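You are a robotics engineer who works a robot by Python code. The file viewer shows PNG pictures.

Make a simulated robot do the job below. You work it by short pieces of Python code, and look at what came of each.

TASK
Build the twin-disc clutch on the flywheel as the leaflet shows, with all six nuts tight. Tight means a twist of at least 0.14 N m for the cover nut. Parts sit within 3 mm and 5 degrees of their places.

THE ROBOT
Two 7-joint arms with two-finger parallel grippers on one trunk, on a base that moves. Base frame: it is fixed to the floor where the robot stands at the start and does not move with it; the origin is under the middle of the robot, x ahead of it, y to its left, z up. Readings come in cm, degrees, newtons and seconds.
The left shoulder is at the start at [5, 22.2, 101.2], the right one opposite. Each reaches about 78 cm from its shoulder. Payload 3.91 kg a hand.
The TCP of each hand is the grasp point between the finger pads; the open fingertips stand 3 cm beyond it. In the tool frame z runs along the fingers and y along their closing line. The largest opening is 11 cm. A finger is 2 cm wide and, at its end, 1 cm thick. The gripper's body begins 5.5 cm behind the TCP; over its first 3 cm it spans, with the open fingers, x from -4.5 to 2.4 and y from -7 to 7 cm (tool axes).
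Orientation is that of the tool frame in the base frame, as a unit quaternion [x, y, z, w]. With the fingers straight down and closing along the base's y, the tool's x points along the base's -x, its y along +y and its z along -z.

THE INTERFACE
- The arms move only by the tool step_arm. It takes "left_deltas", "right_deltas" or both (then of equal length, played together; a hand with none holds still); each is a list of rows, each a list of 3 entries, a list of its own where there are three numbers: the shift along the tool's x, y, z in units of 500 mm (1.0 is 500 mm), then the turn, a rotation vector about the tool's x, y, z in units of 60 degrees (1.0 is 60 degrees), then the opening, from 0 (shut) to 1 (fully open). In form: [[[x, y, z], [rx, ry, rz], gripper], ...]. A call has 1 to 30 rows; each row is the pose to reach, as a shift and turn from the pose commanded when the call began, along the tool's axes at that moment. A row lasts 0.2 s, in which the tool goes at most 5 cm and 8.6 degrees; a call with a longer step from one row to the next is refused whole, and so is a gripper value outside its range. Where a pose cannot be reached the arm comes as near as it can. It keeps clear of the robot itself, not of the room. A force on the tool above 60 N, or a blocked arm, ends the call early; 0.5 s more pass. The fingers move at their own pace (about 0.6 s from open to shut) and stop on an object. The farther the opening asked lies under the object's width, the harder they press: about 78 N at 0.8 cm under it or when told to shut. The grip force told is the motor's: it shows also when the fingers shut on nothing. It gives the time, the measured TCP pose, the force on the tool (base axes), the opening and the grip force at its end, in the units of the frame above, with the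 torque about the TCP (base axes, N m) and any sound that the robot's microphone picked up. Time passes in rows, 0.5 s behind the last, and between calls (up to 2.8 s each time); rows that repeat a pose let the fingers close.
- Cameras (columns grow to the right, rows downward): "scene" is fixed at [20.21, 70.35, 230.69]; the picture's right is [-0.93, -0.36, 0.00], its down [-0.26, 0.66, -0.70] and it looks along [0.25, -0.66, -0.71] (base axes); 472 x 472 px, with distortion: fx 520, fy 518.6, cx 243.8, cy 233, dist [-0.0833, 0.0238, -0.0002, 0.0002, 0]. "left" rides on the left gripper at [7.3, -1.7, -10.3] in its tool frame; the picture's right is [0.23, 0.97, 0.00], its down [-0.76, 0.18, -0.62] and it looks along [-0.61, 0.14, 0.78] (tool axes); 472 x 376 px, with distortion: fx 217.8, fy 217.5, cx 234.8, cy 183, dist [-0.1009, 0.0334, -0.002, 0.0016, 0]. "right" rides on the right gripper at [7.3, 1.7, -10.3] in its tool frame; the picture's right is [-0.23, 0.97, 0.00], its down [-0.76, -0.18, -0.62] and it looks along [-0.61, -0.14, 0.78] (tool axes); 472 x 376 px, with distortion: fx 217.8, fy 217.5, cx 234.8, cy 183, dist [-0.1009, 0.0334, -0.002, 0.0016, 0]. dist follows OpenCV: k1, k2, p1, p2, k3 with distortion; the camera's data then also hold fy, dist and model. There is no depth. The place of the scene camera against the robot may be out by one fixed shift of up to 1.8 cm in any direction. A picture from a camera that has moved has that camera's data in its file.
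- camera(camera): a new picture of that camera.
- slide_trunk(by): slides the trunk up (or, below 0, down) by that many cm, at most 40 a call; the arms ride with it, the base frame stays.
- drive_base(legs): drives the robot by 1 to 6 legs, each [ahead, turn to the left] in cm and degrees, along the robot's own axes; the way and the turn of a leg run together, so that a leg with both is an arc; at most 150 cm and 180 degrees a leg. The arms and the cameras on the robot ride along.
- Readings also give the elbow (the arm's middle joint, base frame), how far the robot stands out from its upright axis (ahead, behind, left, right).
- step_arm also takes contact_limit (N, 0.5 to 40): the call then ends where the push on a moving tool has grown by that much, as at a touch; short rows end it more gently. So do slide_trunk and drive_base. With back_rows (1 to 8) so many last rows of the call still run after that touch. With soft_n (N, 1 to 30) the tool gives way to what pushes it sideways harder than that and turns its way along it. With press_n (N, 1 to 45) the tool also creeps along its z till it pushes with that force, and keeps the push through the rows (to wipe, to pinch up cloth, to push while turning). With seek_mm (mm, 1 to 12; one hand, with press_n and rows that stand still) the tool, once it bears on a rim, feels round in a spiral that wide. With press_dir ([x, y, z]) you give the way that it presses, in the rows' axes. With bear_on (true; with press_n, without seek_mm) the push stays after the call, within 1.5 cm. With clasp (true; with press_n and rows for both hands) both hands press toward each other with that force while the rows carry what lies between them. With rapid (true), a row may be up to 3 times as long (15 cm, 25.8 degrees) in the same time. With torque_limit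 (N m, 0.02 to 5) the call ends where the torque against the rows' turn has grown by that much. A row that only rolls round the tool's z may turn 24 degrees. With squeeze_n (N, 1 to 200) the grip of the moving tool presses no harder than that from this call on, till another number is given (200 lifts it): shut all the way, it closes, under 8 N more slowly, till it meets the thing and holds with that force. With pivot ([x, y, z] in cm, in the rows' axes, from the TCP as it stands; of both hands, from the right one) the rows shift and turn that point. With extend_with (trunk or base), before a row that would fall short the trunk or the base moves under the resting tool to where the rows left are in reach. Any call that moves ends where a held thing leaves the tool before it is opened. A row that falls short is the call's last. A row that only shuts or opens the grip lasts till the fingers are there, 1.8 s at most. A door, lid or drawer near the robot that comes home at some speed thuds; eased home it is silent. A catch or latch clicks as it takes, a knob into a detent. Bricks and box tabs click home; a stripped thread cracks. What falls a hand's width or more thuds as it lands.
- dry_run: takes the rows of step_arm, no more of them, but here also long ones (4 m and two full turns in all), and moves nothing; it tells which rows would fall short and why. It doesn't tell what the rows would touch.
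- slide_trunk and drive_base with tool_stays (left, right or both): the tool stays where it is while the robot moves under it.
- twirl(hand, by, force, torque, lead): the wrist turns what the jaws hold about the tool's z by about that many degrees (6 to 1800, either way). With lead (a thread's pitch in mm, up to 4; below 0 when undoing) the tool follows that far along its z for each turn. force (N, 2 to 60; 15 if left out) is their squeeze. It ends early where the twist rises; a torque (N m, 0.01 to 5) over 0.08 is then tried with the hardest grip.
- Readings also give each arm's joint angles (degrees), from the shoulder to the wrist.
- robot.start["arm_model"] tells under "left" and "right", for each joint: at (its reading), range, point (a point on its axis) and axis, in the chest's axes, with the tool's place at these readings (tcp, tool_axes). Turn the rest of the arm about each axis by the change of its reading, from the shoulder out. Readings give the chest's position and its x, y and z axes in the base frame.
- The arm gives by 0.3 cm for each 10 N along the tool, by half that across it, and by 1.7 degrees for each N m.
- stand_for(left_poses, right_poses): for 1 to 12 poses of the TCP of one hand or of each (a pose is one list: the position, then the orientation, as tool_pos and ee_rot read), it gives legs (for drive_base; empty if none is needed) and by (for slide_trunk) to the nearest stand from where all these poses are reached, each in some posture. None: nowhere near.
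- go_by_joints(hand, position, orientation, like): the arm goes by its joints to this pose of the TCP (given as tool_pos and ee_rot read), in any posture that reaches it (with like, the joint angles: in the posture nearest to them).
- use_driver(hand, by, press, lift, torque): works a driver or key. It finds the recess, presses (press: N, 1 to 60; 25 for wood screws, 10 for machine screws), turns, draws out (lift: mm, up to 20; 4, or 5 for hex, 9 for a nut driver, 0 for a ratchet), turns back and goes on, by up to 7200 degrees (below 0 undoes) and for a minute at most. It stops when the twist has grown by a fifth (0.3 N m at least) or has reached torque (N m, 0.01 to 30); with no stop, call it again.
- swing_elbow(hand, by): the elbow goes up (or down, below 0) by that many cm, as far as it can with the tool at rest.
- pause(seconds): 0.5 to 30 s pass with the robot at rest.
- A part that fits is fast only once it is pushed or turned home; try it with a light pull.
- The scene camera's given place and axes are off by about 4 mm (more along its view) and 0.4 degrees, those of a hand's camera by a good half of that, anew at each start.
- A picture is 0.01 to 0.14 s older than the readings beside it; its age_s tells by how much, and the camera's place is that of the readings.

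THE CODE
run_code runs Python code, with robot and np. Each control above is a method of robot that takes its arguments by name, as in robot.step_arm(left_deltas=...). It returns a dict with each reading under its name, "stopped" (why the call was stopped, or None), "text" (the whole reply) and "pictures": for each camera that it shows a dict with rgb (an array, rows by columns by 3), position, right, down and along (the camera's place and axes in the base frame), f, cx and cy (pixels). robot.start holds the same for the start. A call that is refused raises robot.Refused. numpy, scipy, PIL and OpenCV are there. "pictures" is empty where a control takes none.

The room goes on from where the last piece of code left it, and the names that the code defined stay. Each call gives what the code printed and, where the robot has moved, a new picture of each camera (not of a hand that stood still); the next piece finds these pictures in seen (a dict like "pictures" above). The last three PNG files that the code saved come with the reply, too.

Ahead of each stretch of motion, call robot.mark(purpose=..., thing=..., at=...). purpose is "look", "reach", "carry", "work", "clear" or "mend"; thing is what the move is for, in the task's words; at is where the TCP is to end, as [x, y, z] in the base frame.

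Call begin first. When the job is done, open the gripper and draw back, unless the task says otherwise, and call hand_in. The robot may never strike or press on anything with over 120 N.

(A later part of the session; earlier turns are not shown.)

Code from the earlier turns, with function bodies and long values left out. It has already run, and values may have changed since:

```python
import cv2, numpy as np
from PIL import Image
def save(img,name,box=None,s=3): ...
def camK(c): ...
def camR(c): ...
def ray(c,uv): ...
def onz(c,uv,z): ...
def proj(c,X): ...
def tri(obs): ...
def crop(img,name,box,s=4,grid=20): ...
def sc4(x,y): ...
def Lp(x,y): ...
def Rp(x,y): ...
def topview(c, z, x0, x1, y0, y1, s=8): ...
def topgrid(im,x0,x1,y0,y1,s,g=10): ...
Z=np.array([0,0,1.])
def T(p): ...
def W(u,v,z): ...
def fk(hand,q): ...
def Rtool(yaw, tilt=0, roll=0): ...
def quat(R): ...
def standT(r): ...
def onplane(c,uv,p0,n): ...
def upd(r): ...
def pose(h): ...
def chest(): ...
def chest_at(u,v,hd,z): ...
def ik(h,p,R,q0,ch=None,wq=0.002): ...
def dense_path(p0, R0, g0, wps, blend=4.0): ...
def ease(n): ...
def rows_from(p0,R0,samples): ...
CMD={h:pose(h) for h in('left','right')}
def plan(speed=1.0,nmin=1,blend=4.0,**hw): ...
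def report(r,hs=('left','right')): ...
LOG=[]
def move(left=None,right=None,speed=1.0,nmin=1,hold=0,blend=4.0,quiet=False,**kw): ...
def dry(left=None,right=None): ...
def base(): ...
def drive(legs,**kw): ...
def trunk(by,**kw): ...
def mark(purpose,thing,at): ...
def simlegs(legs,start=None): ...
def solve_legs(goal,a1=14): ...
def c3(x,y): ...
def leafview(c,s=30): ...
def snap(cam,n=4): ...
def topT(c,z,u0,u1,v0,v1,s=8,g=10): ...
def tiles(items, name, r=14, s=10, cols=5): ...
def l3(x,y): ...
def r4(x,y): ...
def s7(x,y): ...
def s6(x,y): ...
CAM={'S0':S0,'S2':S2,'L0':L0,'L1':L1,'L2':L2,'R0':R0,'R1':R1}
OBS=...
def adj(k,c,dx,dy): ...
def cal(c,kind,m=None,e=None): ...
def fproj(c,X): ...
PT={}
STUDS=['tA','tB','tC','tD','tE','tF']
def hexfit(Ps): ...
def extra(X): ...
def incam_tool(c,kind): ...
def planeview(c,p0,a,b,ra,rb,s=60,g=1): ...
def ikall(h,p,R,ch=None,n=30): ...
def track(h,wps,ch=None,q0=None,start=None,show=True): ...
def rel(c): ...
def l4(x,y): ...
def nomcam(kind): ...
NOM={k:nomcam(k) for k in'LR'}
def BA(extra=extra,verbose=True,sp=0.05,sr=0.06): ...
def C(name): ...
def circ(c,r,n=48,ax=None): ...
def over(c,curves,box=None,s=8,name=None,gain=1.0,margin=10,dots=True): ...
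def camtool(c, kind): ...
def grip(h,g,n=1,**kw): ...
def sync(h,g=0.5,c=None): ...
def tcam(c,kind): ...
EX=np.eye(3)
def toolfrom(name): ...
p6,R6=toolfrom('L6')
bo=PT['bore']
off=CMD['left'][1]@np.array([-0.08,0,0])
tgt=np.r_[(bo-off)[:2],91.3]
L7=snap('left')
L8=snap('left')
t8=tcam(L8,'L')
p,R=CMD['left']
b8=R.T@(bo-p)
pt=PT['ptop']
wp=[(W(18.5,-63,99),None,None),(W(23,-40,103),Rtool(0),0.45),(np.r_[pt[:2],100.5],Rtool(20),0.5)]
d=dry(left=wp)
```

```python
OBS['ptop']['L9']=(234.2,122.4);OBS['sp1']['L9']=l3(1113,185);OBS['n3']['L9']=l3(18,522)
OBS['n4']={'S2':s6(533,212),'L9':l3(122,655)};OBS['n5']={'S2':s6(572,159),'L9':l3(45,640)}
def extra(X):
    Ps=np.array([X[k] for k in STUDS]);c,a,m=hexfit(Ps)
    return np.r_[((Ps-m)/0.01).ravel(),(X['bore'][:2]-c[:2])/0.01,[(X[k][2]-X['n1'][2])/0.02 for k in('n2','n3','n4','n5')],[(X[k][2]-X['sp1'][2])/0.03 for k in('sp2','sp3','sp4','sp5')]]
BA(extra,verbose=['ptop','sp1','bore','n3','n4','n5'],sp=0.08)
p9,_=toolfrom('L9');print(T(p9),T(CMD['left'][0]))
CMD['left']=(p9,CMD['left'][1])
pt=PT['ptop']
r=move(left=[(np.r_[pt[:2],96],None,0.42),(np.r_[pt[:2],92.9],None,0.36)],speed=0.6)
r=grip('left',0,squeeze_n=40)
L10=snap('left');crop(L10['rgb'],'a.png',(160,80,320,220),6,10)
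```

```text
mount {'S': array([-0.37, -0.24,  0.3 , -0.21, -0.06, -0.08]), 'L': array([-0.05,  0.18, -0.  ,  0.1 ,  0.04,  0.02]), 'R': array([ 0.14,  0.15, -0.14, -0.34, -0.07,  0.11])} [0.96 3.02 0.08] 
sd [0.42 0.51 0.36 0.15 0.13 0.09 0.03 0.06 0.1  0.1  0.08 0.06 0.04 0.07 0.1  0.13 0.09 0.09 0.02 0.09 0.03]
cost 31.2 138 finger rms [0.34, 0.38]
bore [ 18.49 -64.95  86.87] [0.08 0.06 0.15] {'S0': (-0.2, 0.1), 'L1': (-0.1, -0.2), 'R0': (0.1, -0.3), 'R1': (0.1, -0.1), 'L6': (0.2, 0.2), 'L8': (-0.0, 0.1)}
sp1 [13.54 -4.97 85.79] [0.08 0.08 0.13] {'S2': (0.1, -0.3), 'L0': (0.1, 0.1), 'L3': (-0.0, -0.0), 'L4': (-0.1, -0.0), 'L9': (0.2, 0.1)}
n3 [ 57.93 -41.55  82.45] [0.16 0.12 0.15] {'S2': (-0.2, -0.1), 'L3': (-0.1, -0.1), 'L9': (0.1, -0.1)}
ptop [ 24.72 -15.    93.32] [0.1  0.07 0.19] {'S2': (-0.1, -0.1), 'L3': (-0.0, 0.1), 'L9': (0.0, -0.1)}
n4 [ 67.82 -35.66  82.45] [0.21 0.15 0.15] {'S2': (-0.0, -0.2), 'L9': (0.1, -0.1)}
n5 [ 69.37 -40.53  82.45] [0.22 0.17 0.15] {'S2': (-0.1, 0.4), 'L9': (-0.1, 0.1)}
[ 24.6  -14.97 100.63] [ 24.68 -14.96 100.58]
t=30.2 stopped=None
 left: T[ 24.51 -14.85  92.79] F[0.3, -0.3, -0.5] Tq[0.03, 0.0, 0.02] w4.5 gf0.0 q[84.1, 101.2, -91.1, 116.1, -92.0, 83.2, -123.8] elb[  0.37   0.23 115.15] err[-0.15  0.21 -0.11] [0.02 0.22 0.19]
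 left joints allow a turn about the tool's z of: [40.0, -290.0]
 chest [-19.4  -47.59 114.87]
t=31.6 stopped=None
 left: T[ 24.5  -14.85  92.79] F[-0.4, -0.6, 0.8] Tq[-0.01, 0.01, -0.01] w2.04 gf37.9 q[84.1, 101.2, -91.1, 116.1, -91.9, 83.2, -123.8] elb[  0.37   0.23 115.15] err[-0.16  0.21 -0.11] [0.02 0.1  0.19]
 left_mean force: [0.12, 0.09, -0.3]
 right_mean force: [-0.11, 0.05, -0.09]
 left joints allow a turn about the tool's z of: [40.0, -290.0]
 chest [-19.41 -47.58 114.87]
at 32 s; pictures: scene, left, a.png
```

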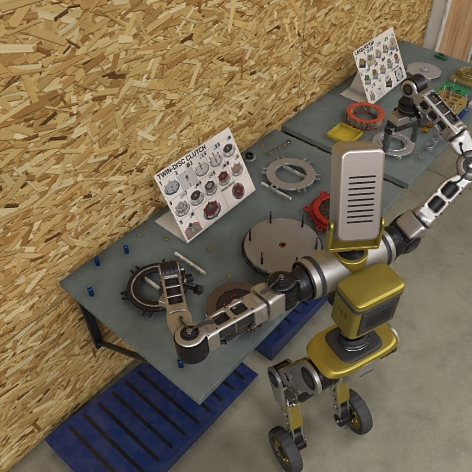

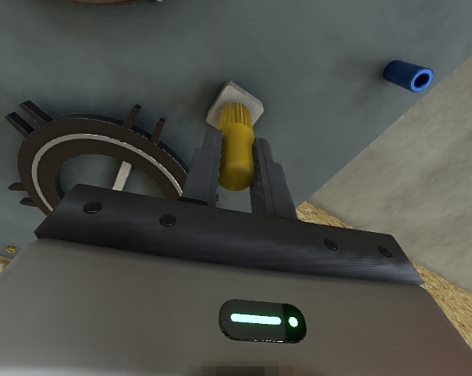

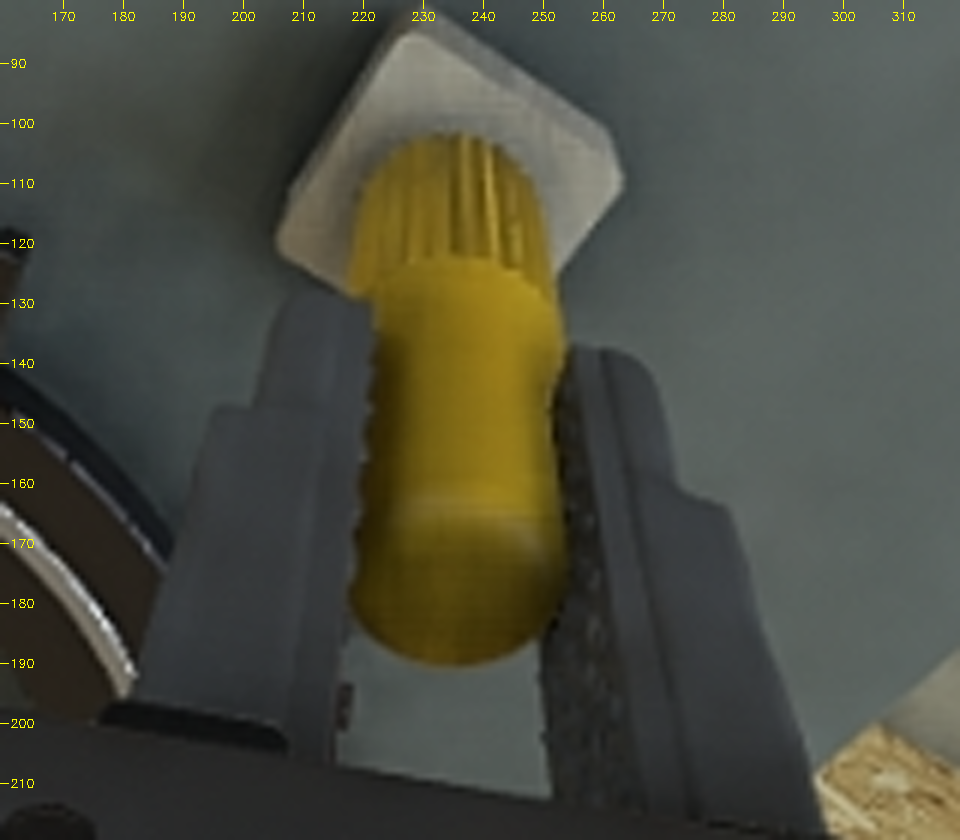

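```python
sync('left',0.4,L10)
bo=PT['bore'];p,_=CMD['left']
mark('carry','alignment tool',np.r_[bo[:2],96])
wp=[(p+6*Z,None,None),(W(24,-22,106),None,None),(W(21,-45,107.5),Rtool(-5),None),(W(18.7,-63,107),Rtool(-22),None),(np.r_[bo[:2],102],Rtool(-25),None)]
d=dry(left=wp)
if 'every row' in d['text']:
    r=move(left=wp,blend=3)
    L11=CAM['L11']=snap('left');sync('left',0.5,L11)
    over(C('L11'),[circ(bo,1.3),circ(bo,0.75)],box=(180,60,290,200),name='a.png',s=8)
    S3=snap('scene');crop(S3['rgb'],'b.png',(150,190,330,340),6)
```

```text
16 rows; every row is in reach
t=35.3 stopped=None
 left: T[ 18.77 -64.98 102.21] F[0.5, -0.5, -0.1] Tq[-0.02, 0.02, -0.01] w2.04 gf37.5 q[96.1, 9.8, -86.8, 88.3, -83.9, 94.5, -104.7] elb[ 22.03 -36.39 118.65] err[ 0.24 -0.12  0.21] [0.15 0.06 0.26]
 left joints allow a turn about the tool's z of: [60.0, -280.0]
 chest [-19.43 -47.61 115.28]
at 35 s; pictures: scene, left, a.png, b.png
```

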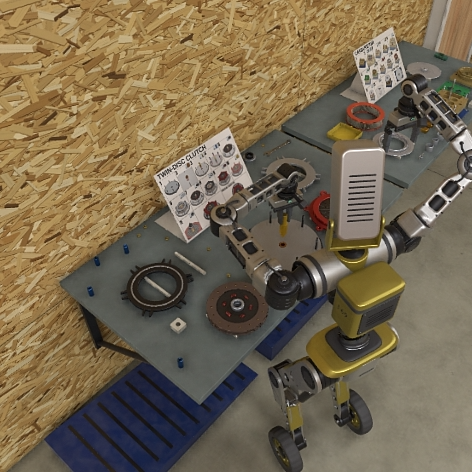

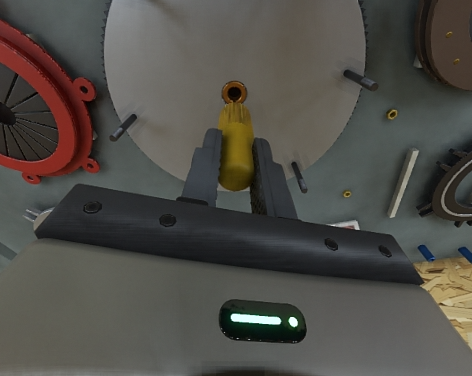

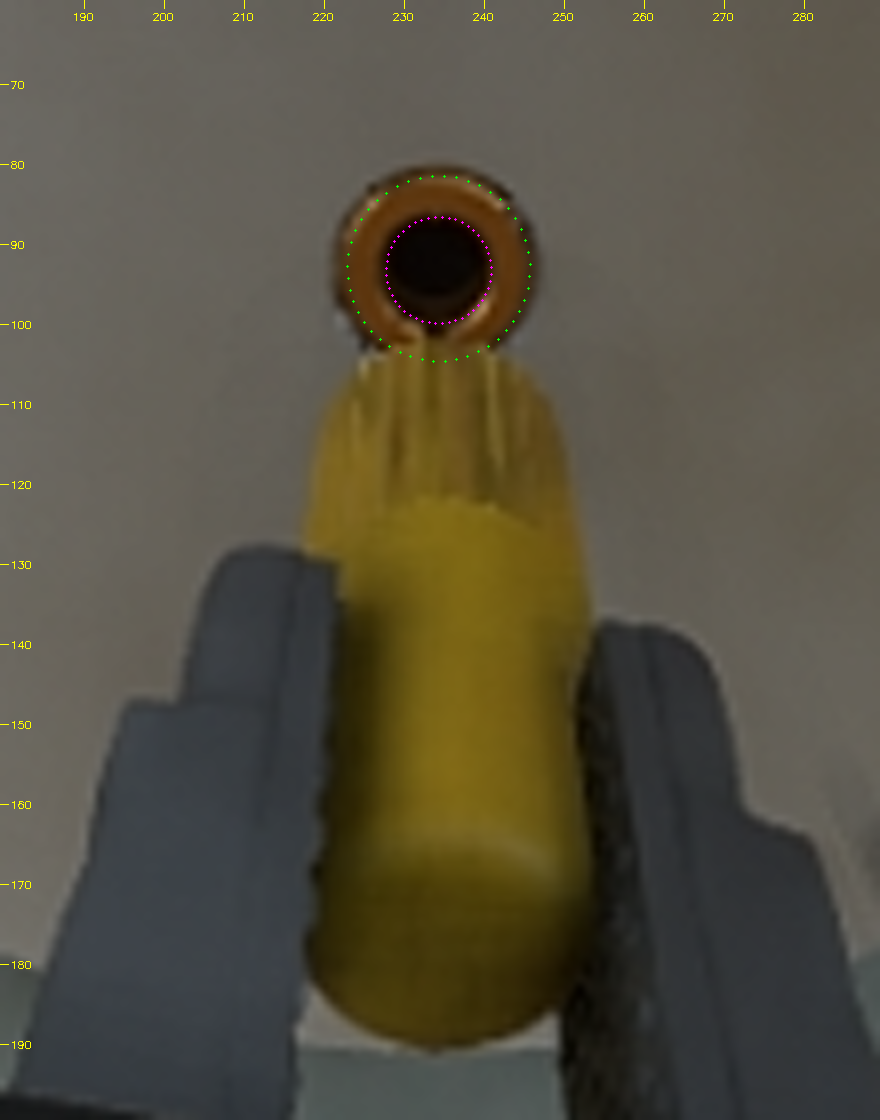

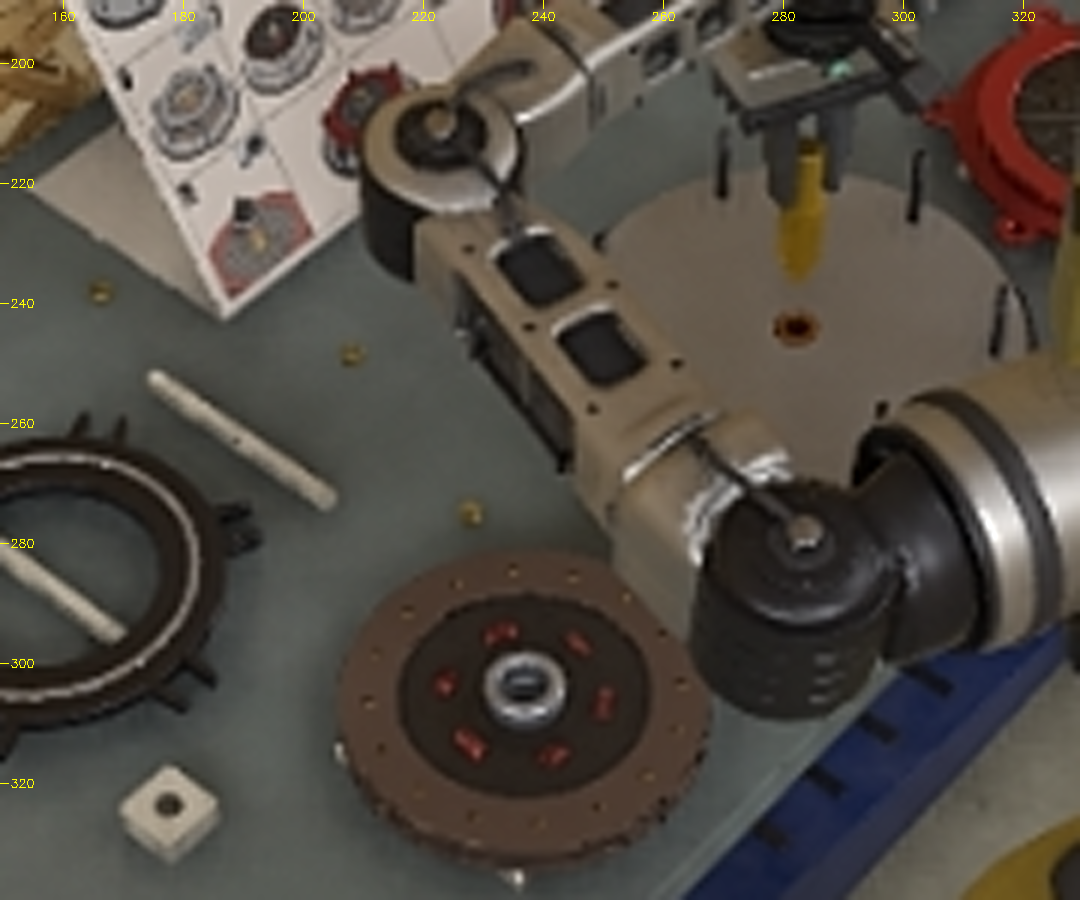

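```python
OBS['bore']['L11']=(234.1,92.7);OBS['tA']['L11']=(373.0,86.0);OBS['n1']['L11']=(393,115);OBS['n2']['L11']=(347,194.5);OBS['tD']['L11']=(113.5,139);OBS['tB']['L11']=(304,190);OBS['e1']['L11']=(84,89);OBS['e2']['L11']=(92,165)
tiles([(k,L11,tuple(fproj(C('L11'),PT[k])[0])) for k in('n1','n2','tA','tD','tB','e1','e2')],'b.png',r=10,s=12,cols=4)
t=tcam(L11,'L')
def cyl(x,y,z,r): return circ([x,y,z],r,ax=EX[:2])
over(t,[cyl(0,0,-0.3,1.05),cyl(0,0,4.0,1.3),cyl(0,0,8.8,1.3),cyl(0,0,10.5,0.7)],box=(200,70,270,200),name='a.png',s=9,gain=1.3);
```

```text
at 35 s; pictures: b.png, a.png
```

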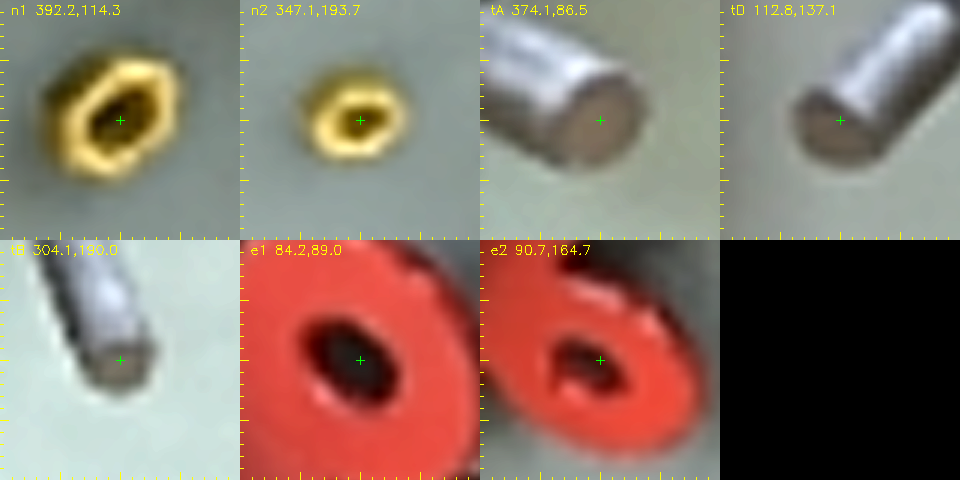

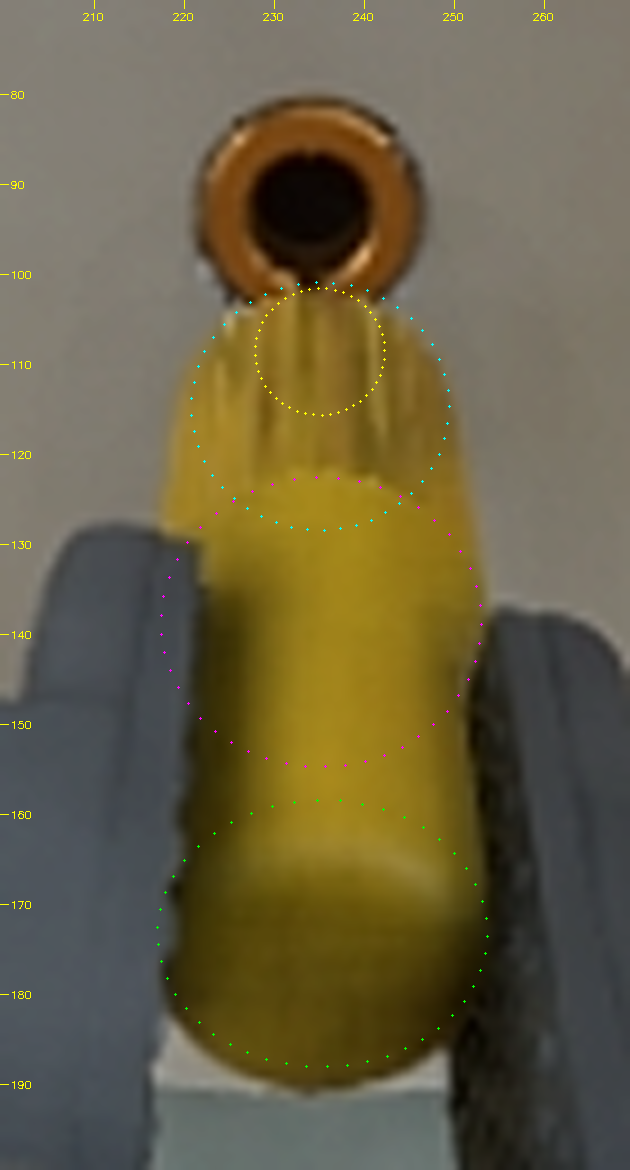

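```python
OBS['n1']['L11']=(392.4,114.1);OBS['n2']['L11']=(347.1,193.8);OBS['tA']['L11']=(373.7,86.7);OBS['tD']['L11']=(112.7,137.9);OBS['tB']['L11']=(304.1,190.5);OBS['e1']['L11']=(83.4,89.2);OBS['e2']['L11']=(89.8,165.4)
BA(extra,verbose=['bore','tA','tD','n1'],sp=0.08)
p11,R11=toolfrom('L11');print(T(p11),T(CMD['left'][0]))
CMD['left']=(p11,CMD['left'][1])
bo=PT['bore'];off=CMD['left'][1]@np.array([-0.15,0,0])
tgt=np.r_[(bo-off)[:2],98.6]
r=move(left=[(tgt+1.0*Z,None,None),(tgt,None,None)],speed=0.5)
r=move(left=[(np.r_[tgt[:2],95.0],None,None)],nmin=12,contact_limit=5)
L12=snap('left');crop(L12['rgb'],'a.png',(170,70,310,210),7,10)
```

```text
mount {'S': array([-0.41, -0.23,  0.28, -0.2 , -0.04, -0.09]), 'L': array([-0.05,  0.18, -0.  ,  0.1 ,  0.04,  0.03]), 'R': array([ 0.15,  0.14, -0.15, -0.37, -0.08,  0.1 ])} [0.96 3.02 0.08] 
sd [0.42 0.51 0.36 0.15 0.12 0.09 0.03 0.06 0.1  0.1  0.08 0.06 0.04 0.07 0.1  0.12 0.09 0.09 0.02 0.09 0.03]
cost 35.7 154 finger rms [0.34, 0.39]
n1 [ 26.79 -43.08  82.46] [0.1  0.07 0.14] {'S2': (-0.2, 0.0), 'L0': (0.0, 0.1), 'L1': (0.1, -0.2), 'L6': (0.0, -0.1), 'L11': (-0.2, 0.1)}
bore [ 18.49 -64.95  86.86] [0.07 0.05 0.15] {'S0': (-0.2, 0.1), 'L1': (-0.1, -0.3), 'R0': (0.2, -0.5), 'R1': (-0.0, -0.2), 'L6': (0.2, 0.0), 'L8': (-0.0, 0.1), 'L11': (-0.0, 0.8)}
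tA [ 18.57 -52.37  92.78] [0.08 0.05 0.13] {'S0': (-0.1, -0.0), 'L1': (-0.2, 0.0), 'L6': (-0.3, -0.2), 'L11': (0.3, -0.1)}
tD [ 18.42 -77.53  92.77] [0.07 0.07 0.13] {'S0': (0.1, 0.6), 'L1': (0.1, 0.1), 'L6': (0.1, 0.3), 'L11': (-0.3, -0.3)}
[ 18.73 -64.93 101.93] [ 18.62 -64.96 102.04]
t=36.2 stopped=None
 left: T[ 18.18 -64.81  98.55] F[0.0, -0.6, -1.3] Tq[0.02, 0.01, 0.0] w2.04 gf37.5 q[92.9, 10.0, -89.2, 90.3, -86.8, 91.4, -103.2] elb[ 22.01 -36.33 117.01] err[-0.14  0.13 -0.05] [0.05 0.01 0.13]
 left joints allow a turn about the tool's z of: [60.0, -310.0]
 chest [-19.45 -47.6  115.28]
t=39.0 stopped=stopped in row 11 (left hand): the force on the tool changed by as much as was asked; the commanded pose now lies on the row's line, as far along as the tool got
 left: T[ 18.2  -64.9   95.64] F[2.3, 0.1, -1.1] Tq[-0.15, -0.2, 0.04] w2.04 gf37.2 q[90.4, 10.0, -91.7, 90.9, -90.4, 88.6, -102.5] elb[ 22.01 -36.17 115.6 ] err[0. 0. 0.] [0. 0. 0.]
 left joints allow a turn about the tool's z of: [60.0, -270.0]
 heard: snap
 stopped in row 11 (left hand): the force on the tool changed by as much as was asked; the commanded pose now lies on the row's line, as far along as the tool got
 chest [-19.42 -47.61 115.28]
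at 39 s; pictures: scene, left, a.png
```

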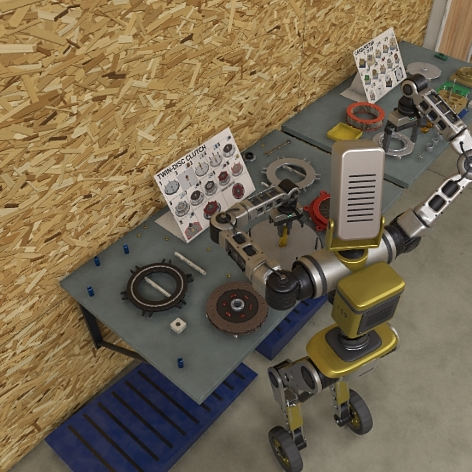

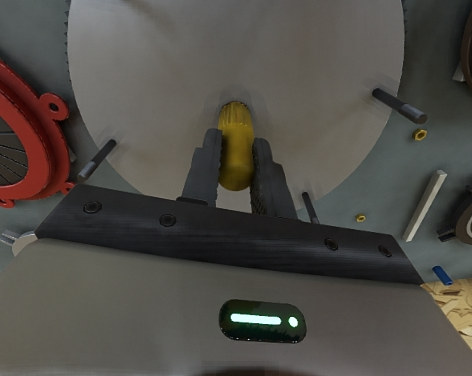

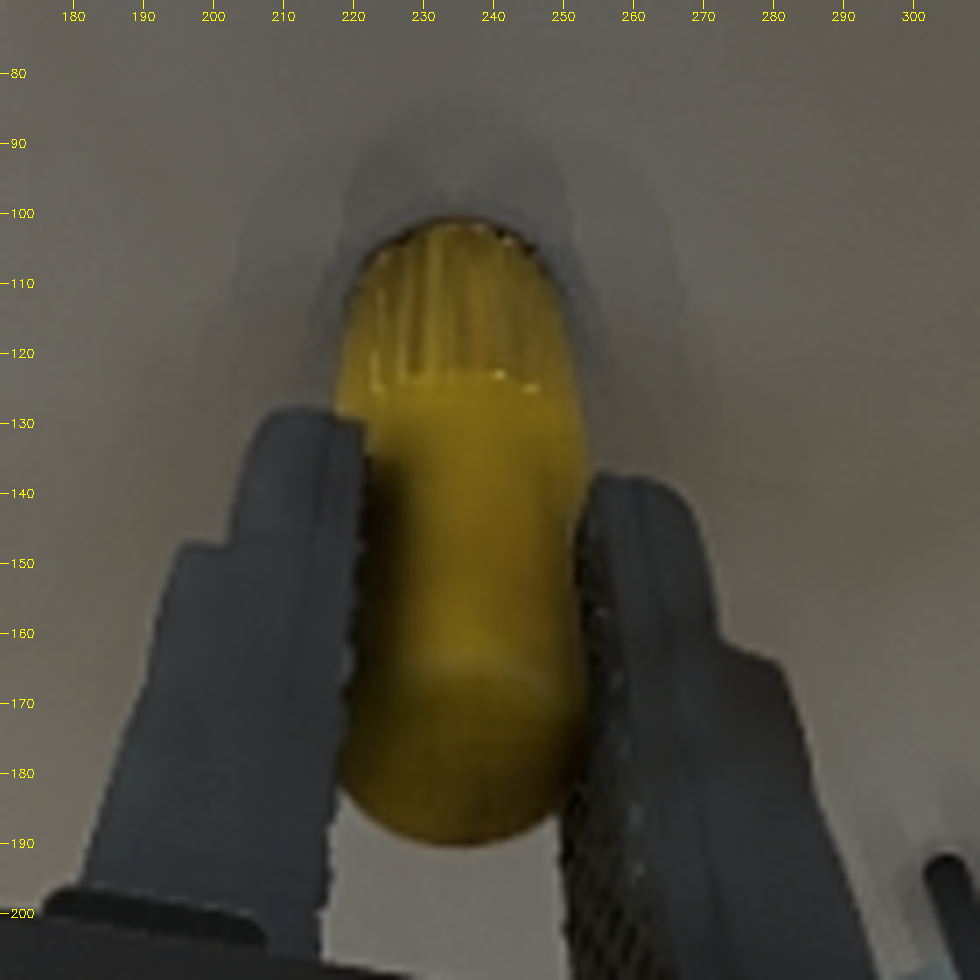

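```python
mark('work','alignment tool',CMD['left'][0])
p0=CMD['left'][0].copy()
r=move(left=[(p0-0.6*Z,None,None)],nmin=5,contact_limit=15)
p1=CMD['left'][0].copy()
r=move(left=[(p0+0.35*Z,None,None)],nmin=4,hold=2)
```

```text
t=40.1 stopped=None
 left: T[ 18.23 -64.9   95.61] F[3.1, -0.8, 9.8] Tq[0.01, -0.22, 0.0] w2.04 gf37.6 q[90.2, 9.9, -91.6, 90.6, -90.4, 88.5, -102.8] elb[ 22.4  -36.21 115.27] err[ 0.03 -0.01  0.57] [0.19 0.17 0.15]
 left joints allow a turn about the tool's z of: [60.0, -270.0]
 chest [-19.47 -47.57 115.3 ]
t=41.4 stopped=None
 left: T[ 18.26 -64.94  96.  ] F[2.7, -1.9, -1.5] Tq[-0.13, -0.24, 0.04] w2.04 gf38.3 q[90.6, 10.0, -91.3, 90.8, -90.0, 88.9, -102.7] elb[ 21.92 -36.47 115.48] err[ 0.04 -0.06  0.01] [0.19 0.17 0.15]
 left_mean force: [2.69, -1.47, -1.64]
 right_mean force: [0.2, -0.35, -0.13]
 left joints allow a turn about the tool's z of: [60.0, -270.0]
 chest [-19.41 -47.61 115.28]
at 41 s; pictures: scene, left
```

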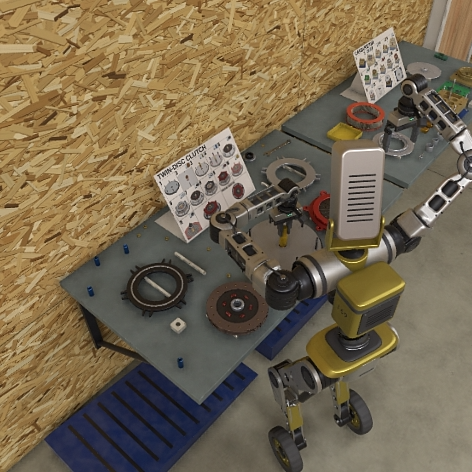

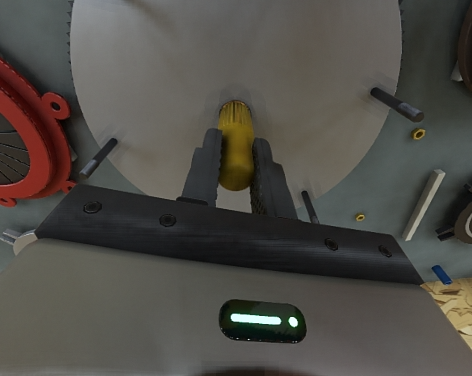

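```python
L13=snap('left')
a=cv2.resize(L12['rgb'][85:135,205:265],None,fx=11,fy=11,interpolation=cv2.INTER_CUBIC);b=cv2.resize(L13['rgb'][85:135,205:265],None,fx=11,fy=11,interpolation=cv2.INTER_CUBIC)
Image.fromarray(np.clip(np.hstack([a,b])*1.7,0,255).astype(np.uint8)).save('a.png')
print(LOG[-3]);print(LOG[-2])
```

```text
t: 39.0
left_tool_pos: [55.94, -60.81, 95.64]
left_ee_rot: [0.369, 0.929, 0.0, 0.007]
left_wrist_force: [2.3, 0.1, -1.1]
left_torque: [-0.15, -0.2, 0.04]
left_width: 2.04
left_gripper_force: 37.2
left_joint angles: [90.4, 10.0, -91.7, 90.9, -90.4, 88.6, -102.5]
left_elbow: [68.76, -34.82, 115.6]
right_tool_pos: [24.09, -77.25, 133.66]
right_ee_rot: [0.34, 0.94, 0.001, 0.0]
right_wrist_force: [-0.3, 0.7, -0.7]
right_torque: [0.0, -0.04, -0.01]
right_width: 10.99
right_gripper_force: 0.1
right_joint angles: [11.2, 141.7, 18.0, 86.3, 145.2, -114.9, 12.9]
right_elbow: [1.77, -64.72, 138.71]
left joints allow a turn about the tool's z of: [60.0, -270.0]
trunk travel left (down, up): [-39.6, 8.7]
robot x, y, heading: [25.85, -32.42, -39.8]
stands out: [45.9, 29.3, 30.6, 47.0]
chest position: [25.85, -32.38, 115.28]
chest axes: [[0.7681, -0.6403, -0.0003], [0.6403, 0.7681, -0.0001], [0.0003, -0.0001, 1.0]]
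heard: snap
stopped in row 11 (left hand): the force on the tool changed by as much as was asked; the commanded pose now lies on the row's line, as far along as the tool got
t: 40.1
left_tool_pos: [55.97, -60.82, 95.61]
left_ee_rot: [0.368, 0.93, 0.001, 0.005]
left_wrist_force: [3.1, -0.8, 9.8]
left_torque: [0.01, -0.22, 0.0]
left_width: 2.04
left_gripper_force: 37.6
left_joint angles: [90.2, 9.9, -91.6, 90.6, -90.4, 88.5, -102.8]
left_elbow: [69.11, -34.98, 115.27]
right_tool_pos: [24.04, -77.19, 133.67]
right_ee_rot: [0.34, 0.94, 0.001, 0.0]
right_wrist_force: [-0.7, 0.3, -0.4]
right_torque: [-0.01, 0.02, 0.0]
right_width: 10.99
right_gripper_force: 0.1
right_joint angles: [11.2, 141.7, 18.0, 86.4, 145.2, -114.9, 12.9]
right_elbow: [1.77, -64.72, 138.71]
left joints allow a turn about the tool's z of: [60.0, -270.0]
trunk travel left (down, up): [-39.6, 8.7]
robot x, y, heading: [25.85, -32.41, -39.8]
stands out: [46.0, 29.3, 30.6, 47.0]
chest position: [25.81, -32.32, 115.3]
chest axes: [[0.7681, -0.6403, 0.0005], [0.6403, 0.7681, -0.0002], [-0.0002, 0.0005, 1.0]]
at 41 s; pictures: a.png
```

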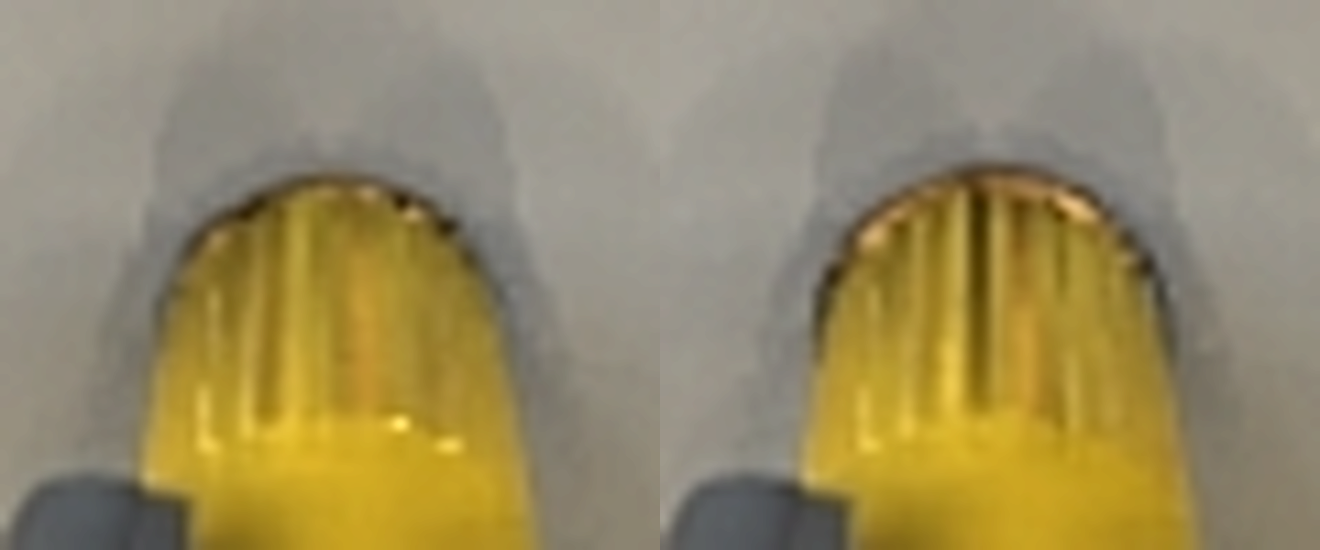

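```python
mark('work','alignment tool',p0)
pc=CMD['left'][0]+np.array([0.07,-0.04,0])
r=move(left=[(np.r_[pc[:2],98.2],None,None)],speed=0.5)
r=move(left=[(np.r_[pc[:2],94.8],None,None)],nmin=10,contact_limit=12)
```

```text
t=42.2 stopped=None
 left: T[ 18.16 -64.97  98.32] F[-0.8, -0.5, 0.3] Tq[-0.03, 0.0, 0.01] w2.03 gf37.5 q[92.5, 9.9, -89.4, 90.3, -87.5, 91.1, -103.1] elb[ 22.11 -36.43 116.68] err[-0.13 -0.01  0.12] [ 0.45  0.81 -0.11]
 left joints allow a turn about the tool's z of: [60.0, -310.0]
 chest [-19.45 -47.6  115.28]
t=44.8 stopped=stopped in row 10 (left hand): the force on the tool changed by as much as was asked; the commanded pose now lies on the row's line, as far along as the tool got
 left: T[ 18.33 -64.95  95.69] F[1.2, 0.3, 0.2] Tq[0.01, -0.09, 0.01] w2.03 gf37.7 q[90.1, 9.8, -91.4, 90.2, -90.1, 88.7, -103.2] elb[ 22.06 -36.53 115.48] err[0. 0. 0.] [0. 0. 0.]
 left joints allow a turn about the tool's z of: [60.0, -270.0]
 stopped in row 10 (left hand): the force on the tool changed by as much as was asked; the commanded pose now lies on the row's line, as far along as the tool got
 chest [-19.44 -47.6  115.27]
at 45 s; pictures: scene, left
```

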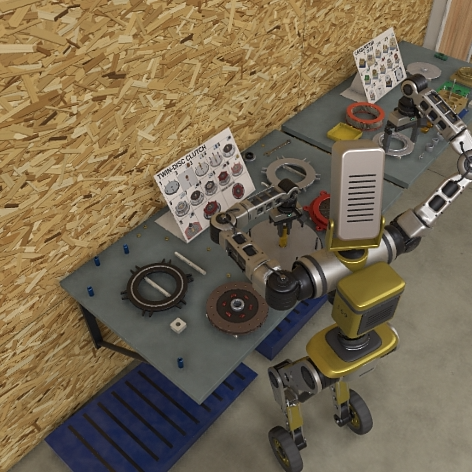

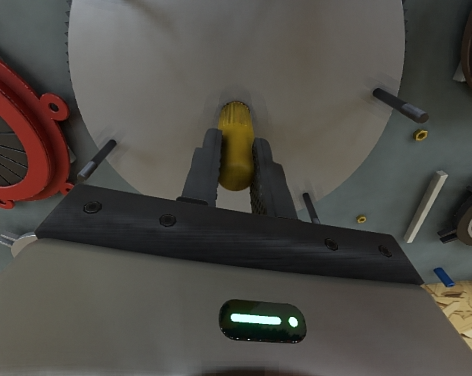

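```python
mark('clear','alignment tool',CMD['left'][0]+8*Z)
r=grip('left',0.36)
s1=PT['sp1'];p,_=CMD['left']
mark('reach','spacer',np.r_[s1[:2],86.7])
wp=[(np.r_[p[:2],102],None,None),(W(21,-40,103),Rtool(0),None),(W(16,-12,99),Rtool(30),None),(np.r_[s1[:2],92.5],Rtool(35),0.36)]
d=dry(left=wp)
if 'every row' in d['text']:
    r=move(left=wp)
    L14=CAM['L14']=snap('left');sync('left',0.6,L14)
    over(C('L14'),[circ(s1,0.9),circ(s1-3.9*Z,0.9)],name='a.png',s=12,margin=20,gain=1.4)
    S4=snap('scene',6);crop(S4['rgb'],'b.png',(200,180,420,472),4)
```

```text
t=45.5 stopped=None
 left: T[ 18.18 -64.96  95.65] F[-0.4, -0.8, 1.1] Tq[0.01, -0.03, 0.02] w3.94 gf0.0 q[90.0, 10.0, -91.3, 90.5, -90.0, 88.6, -103.0] elb[ 22.06 -36.53 115.48] err[-0.15  0.04 -0.04] [-0.13  0.3  -0.  ]
 left_mean force: [0.53, -0.08, 0.04]
 right_mean force: [0.09, -0.23, 0.26]
 left joints allow a turn about the tool's z of: [60.0, -270.0]
 chest [-19.45 -47.61 115.28]
18 rows; every row is in reach
t=49.6 stopped=None
 left: T[13.47 -4.9  92.33] F[-0.1, 0.1, -0.2] Tq[0.01, 0.01, -0.02] w3.94 gf0.0 q[93.2, 130.3, -100.2, 122.6, -95.5, 85.1, -131.5] elb[-14.5    0.16 114.19] err[-0.04  0.09 -0.17] [ 0.02  0.7  -0.55]
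 left joints allow a turn about the tool's z of: [40.0, -300.0]
 chest [-19.38 -47.58 115.6 ]
at 50 s; pictures: scene, left, a.png, b.png
```

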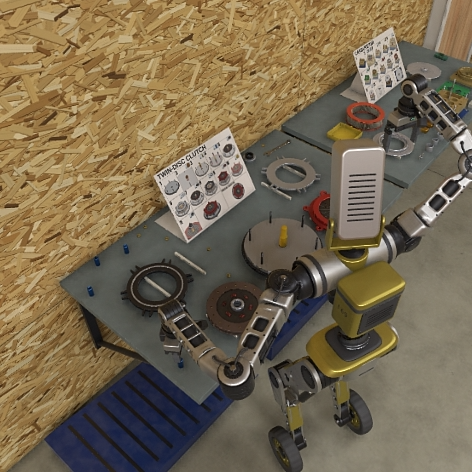

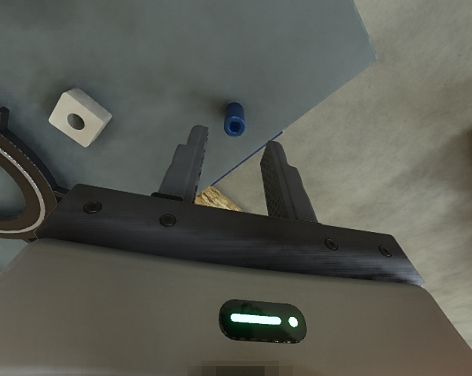

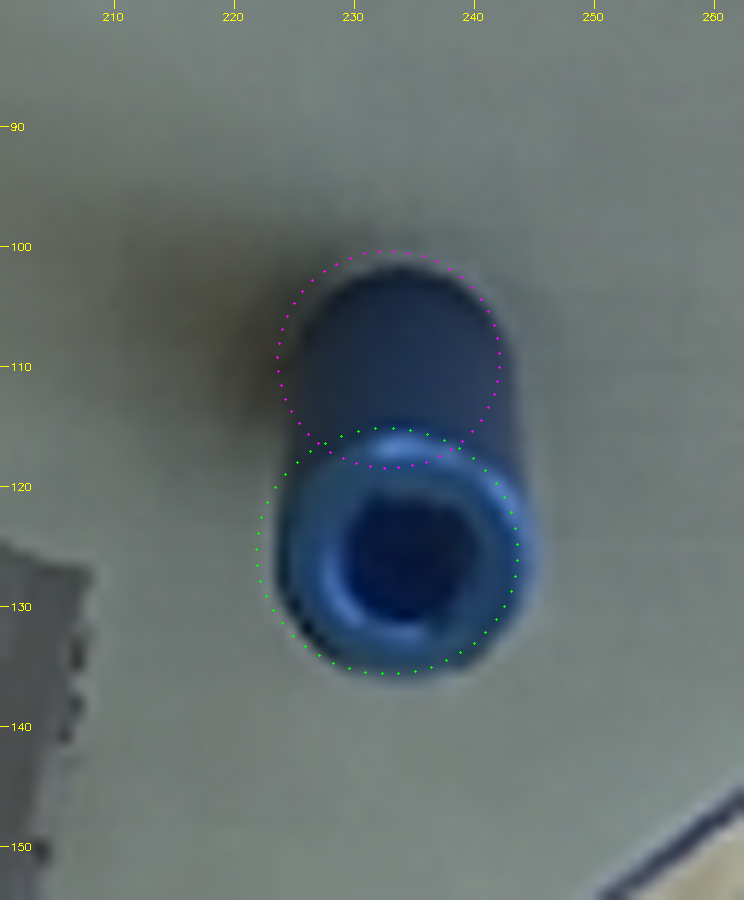

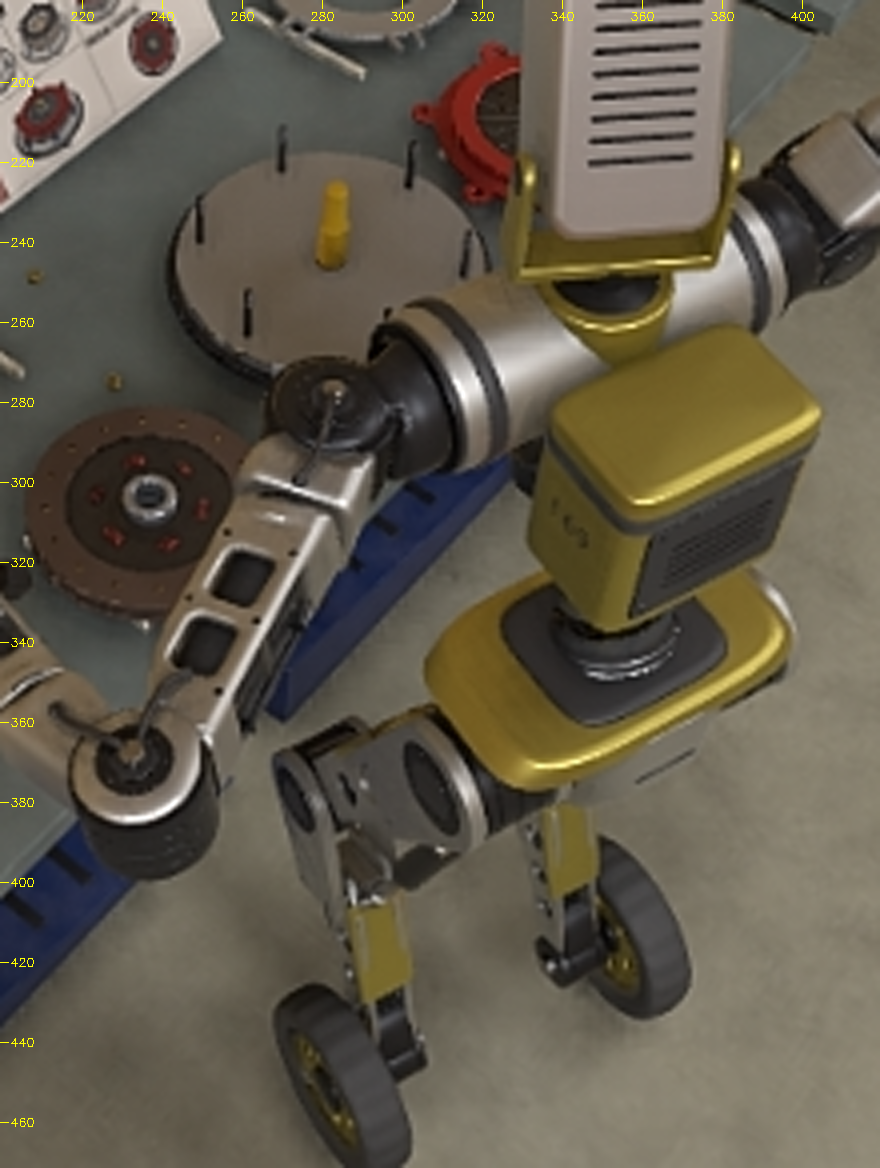

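```python
def wcam(c,h,pR=None):
    # hand camera placed by the tracked (commanded) tool pose
    k=h[0].upper();n=cal(NOM[k],k);p,R=CMD[h] if pR is None else pR;d=dict(n);d['rgb']=c['rgb']
    d['position']=p+R@n['position']
    for a in('right','down','along'): d[a]=R@n[a]
    return d
OBS['sp1']['L14']=(234.3,126.2)
s=onz(wcam(L14,'left'),(234.3,126.2),85.8);print(T(s))
r=move(left=[(np.r_[s[:2],89.5],Rtool(35),None),(np.r_[s[:2],86.7],None,None)],speed=0.6)
r=grip('left',0,squeeze_n=30)
L15=snap('left');sync('left',0.4,L15)
t=tcam(L15,'L')
over(t,[cyl(0,0,0.9,0.9),cyl(0,0,0.9,0.45),cyl(0,0,4.8,0.9)],name='a.png',s=12,margin=15,gain=1.6)
tC=PT['tD']
mark('carry','spacer',np.r_[tC[:2],91.7])
p,_=CMD['left']
wp=[(p+[0,0,6],None,None),(W(18,-14,100),Rtool(25),None),(W(22,-42,104),Rtool(-5),None),(W(20,-70,104),Rtool(-35),None),(np.r_[tC[:2],101],Rtool(-40),None)]
d=dry(left=wp+[(np.r_[tC[:2],91.6],None,None)])
```

```text
[13.57 -4.89 85.8 ]
t=50.8 stopped=None
 left: T[13.53 -4.89 86.55] F[0.1, 0.2, 0.0] Tq[0.01, -0.01, 0.01] w3.94 gf0.0 q[91.5, 127.7, -110.4, 120.2, -100.8, 74.2, -129.6] elb[-13.33   0.34 113.94] err[-0.04  0.01 -0.15] [0.21 0.15 0.13]
 left joints allow a turn about the tool's z of: [40.0, -310.0]
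 chest [-19.48 -47.57 115.01]
t=52.3 stopped=None
 left: T[13.64 -4.96 86.68] F[0.5, -0.4, 0.5] Tq[0.02, -0.01, -0.01] w1.69 gf28.6 q[91.4, 127.7, -110.2, 120.2, -100.7, 74.2, -129.6] elb[-13.33   0.34 113.94] err[ 0.04 -0.09 -0.02] [0.21 0.15 0.13]
 left_mean force: [0.25, 0.06, 0.26]
 right_mean force: [0.0, 0.25, 0.1]
 left joints allow a turn about the tool's z of: [40.0, -310.0]
 chest [-19.48 -47.56 115.01]
23 rows; every row is in reach
at 52 s; pictures: scene, left, a.png
```

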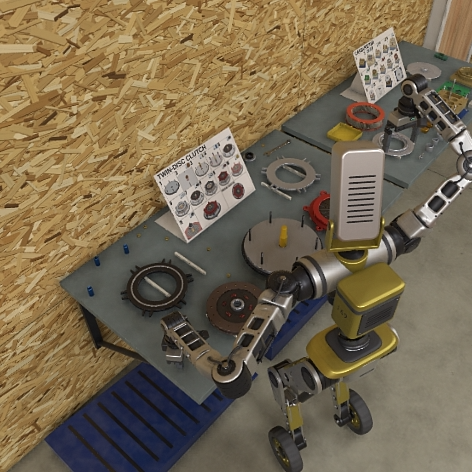

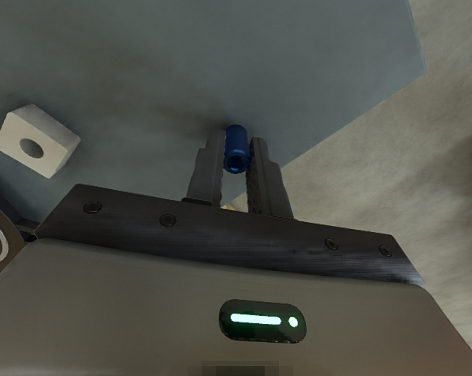

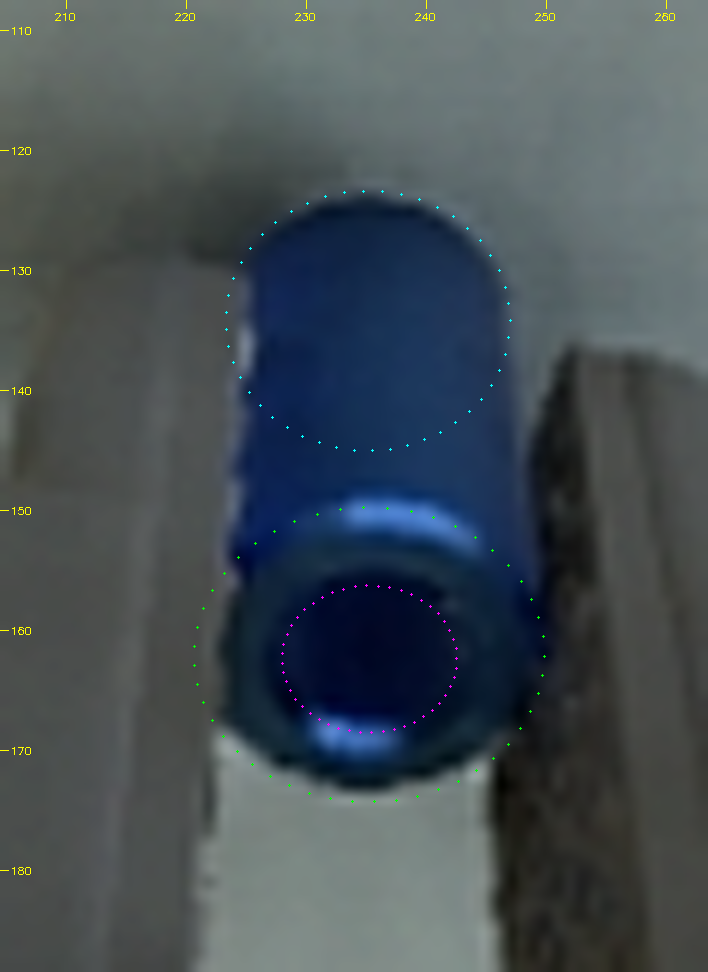

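```python
tC=PT['tC']
mark('carry','spacer',np.r_[tC[:2],91.7])
p,_=CMD['left']
wp=[(p+[0,0,6],None,None),(W(19,-14,100),Rtool(25),None),(W(26,-42,103),Rtool(-5),None),(W(29.3,-67,103),Rtool(-27),None),(np.r_[tC[:2],100.5],Rtool(-30),None)]
d=dry(left=wp+[(np.r_[tC[:2],91.6],None,None)])
if 'every row' in d['text']:
    r=move(left=wp)
    L16=CAM['L16']=snap('left');sync('left',0.6,L16)
    over(wcam(L16,'left'),[circ(tC,0.4,24),circ(tC-5.9*Z,0.4,24)],name='a.png',s=14,margin=22,gain=1.3)
```

```text
22 rows; every row is in reach
t=56.9 stopped=None
 left: T[ 29.5  -71.29 100.63] F[-0.3, 0.3, -0.7] Tq[0.02, 0.0, 0.01] w1.69 gf28.7 q[94.1, -7.8, -87.9, 41.9, -88.8, 94.0, -138.6] elb[ 18.03 -44.53 117.36] err[ 0.15 -0.03  0.13] [ 0.11 -0.3   0.53]
 left joints allow a turn about the tool's z of: [30.0, -310.0]
 chest [-19.43 -47.59 115.17]
at 57 s; pictures: scene, left, a.png
```

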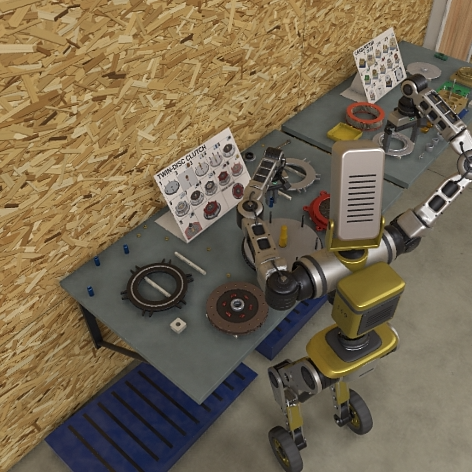

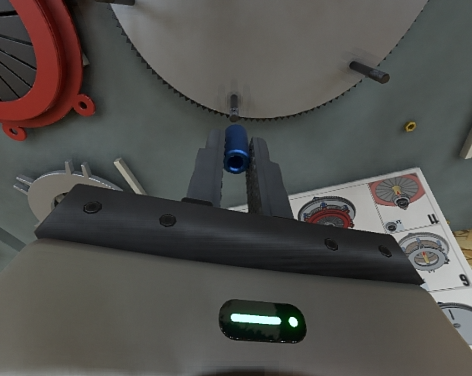

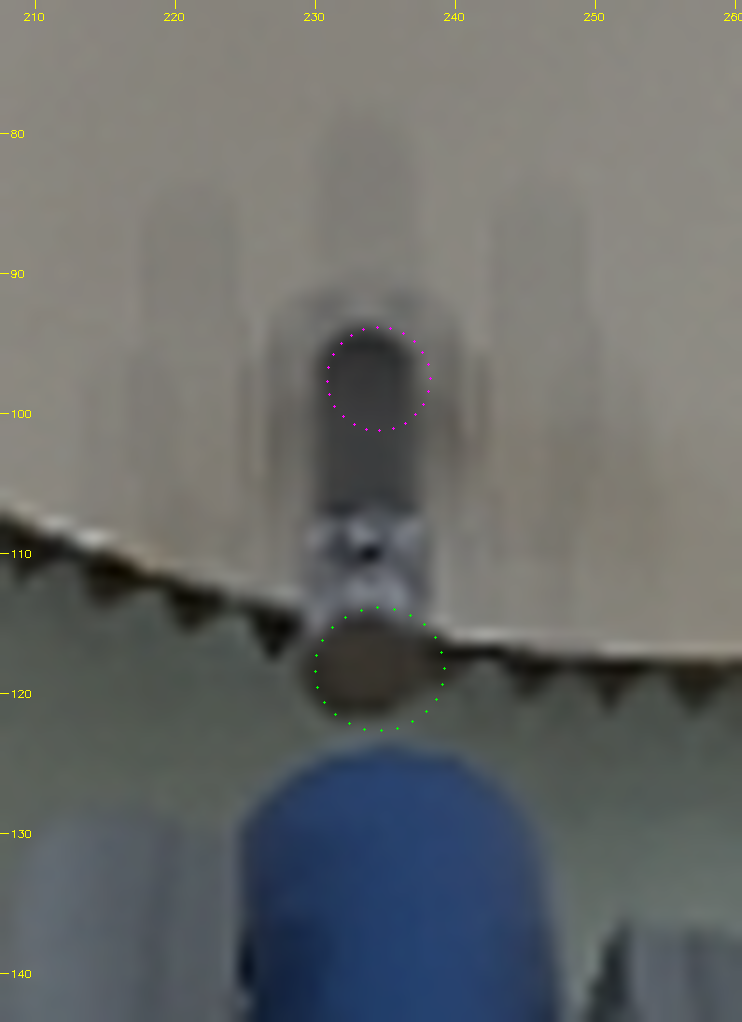

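```python
OBS['tC']['L16']=(233.6,117.8)
s=onz(wcam(L16,'left'),(233.6,117.8),92.78);print(T(s))
r=move(left=[(np.r_[s[:2],98.2],Rtool(-30),None)],speed=0.5)
r=move(left=[(np.r_[s[:2],91.2],None,None)],nmin=14,contact_limit=5)
```

```text
[ 29.27 -71.37  92.78]
t=57.7 stopped=None
 left: T[ 29.26 -71.28  98.17] F[-0.2, -0.1, -0.1] Tq[0.01, 0.04, -0.02] w1.69 gf28.3 q[91.7, -6.9, -88.6, 43.9, -89.5, 91.8, -138.0] elb[ 18.16 -44.61 116.22] err[ 0.01  0.09 -0.03] [-0.31  0.14  0.02]
 left joints allow a turn about the tool's z of: [30.0, -310.0]
 chest [-19.43 -47.59 115.17]
t=61.4 stopped=stopped in row 14 (left hand): the force on the tool changed by as much as was asked; the commanded pose now lies on the row's line, as far along as the tool got
 left: T[ 29.44 -71.44  91.64] F[0.0, 0.8, -0.3] Tq[-0.03, -0.02, 0.03] w1.69 gf28.5 q[85.3, -7.8, -91.7, 41.9, -92.2, 85.6, -139.0] elb[ 18.21 -44.65 113.02] err[0. 0. 0.] [0. 0. 0.]
 left joints allow a turn about the tool's z of: [30.0, -310.0]
 stopped in row 14 (left hand): the force on the tool changed by as much as was asked; the commanded pose now lies on the row's line, as far along as the tool got
 chest [-19.43 -47.59 115.17]
at 61 s; pictures: scene, left
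```

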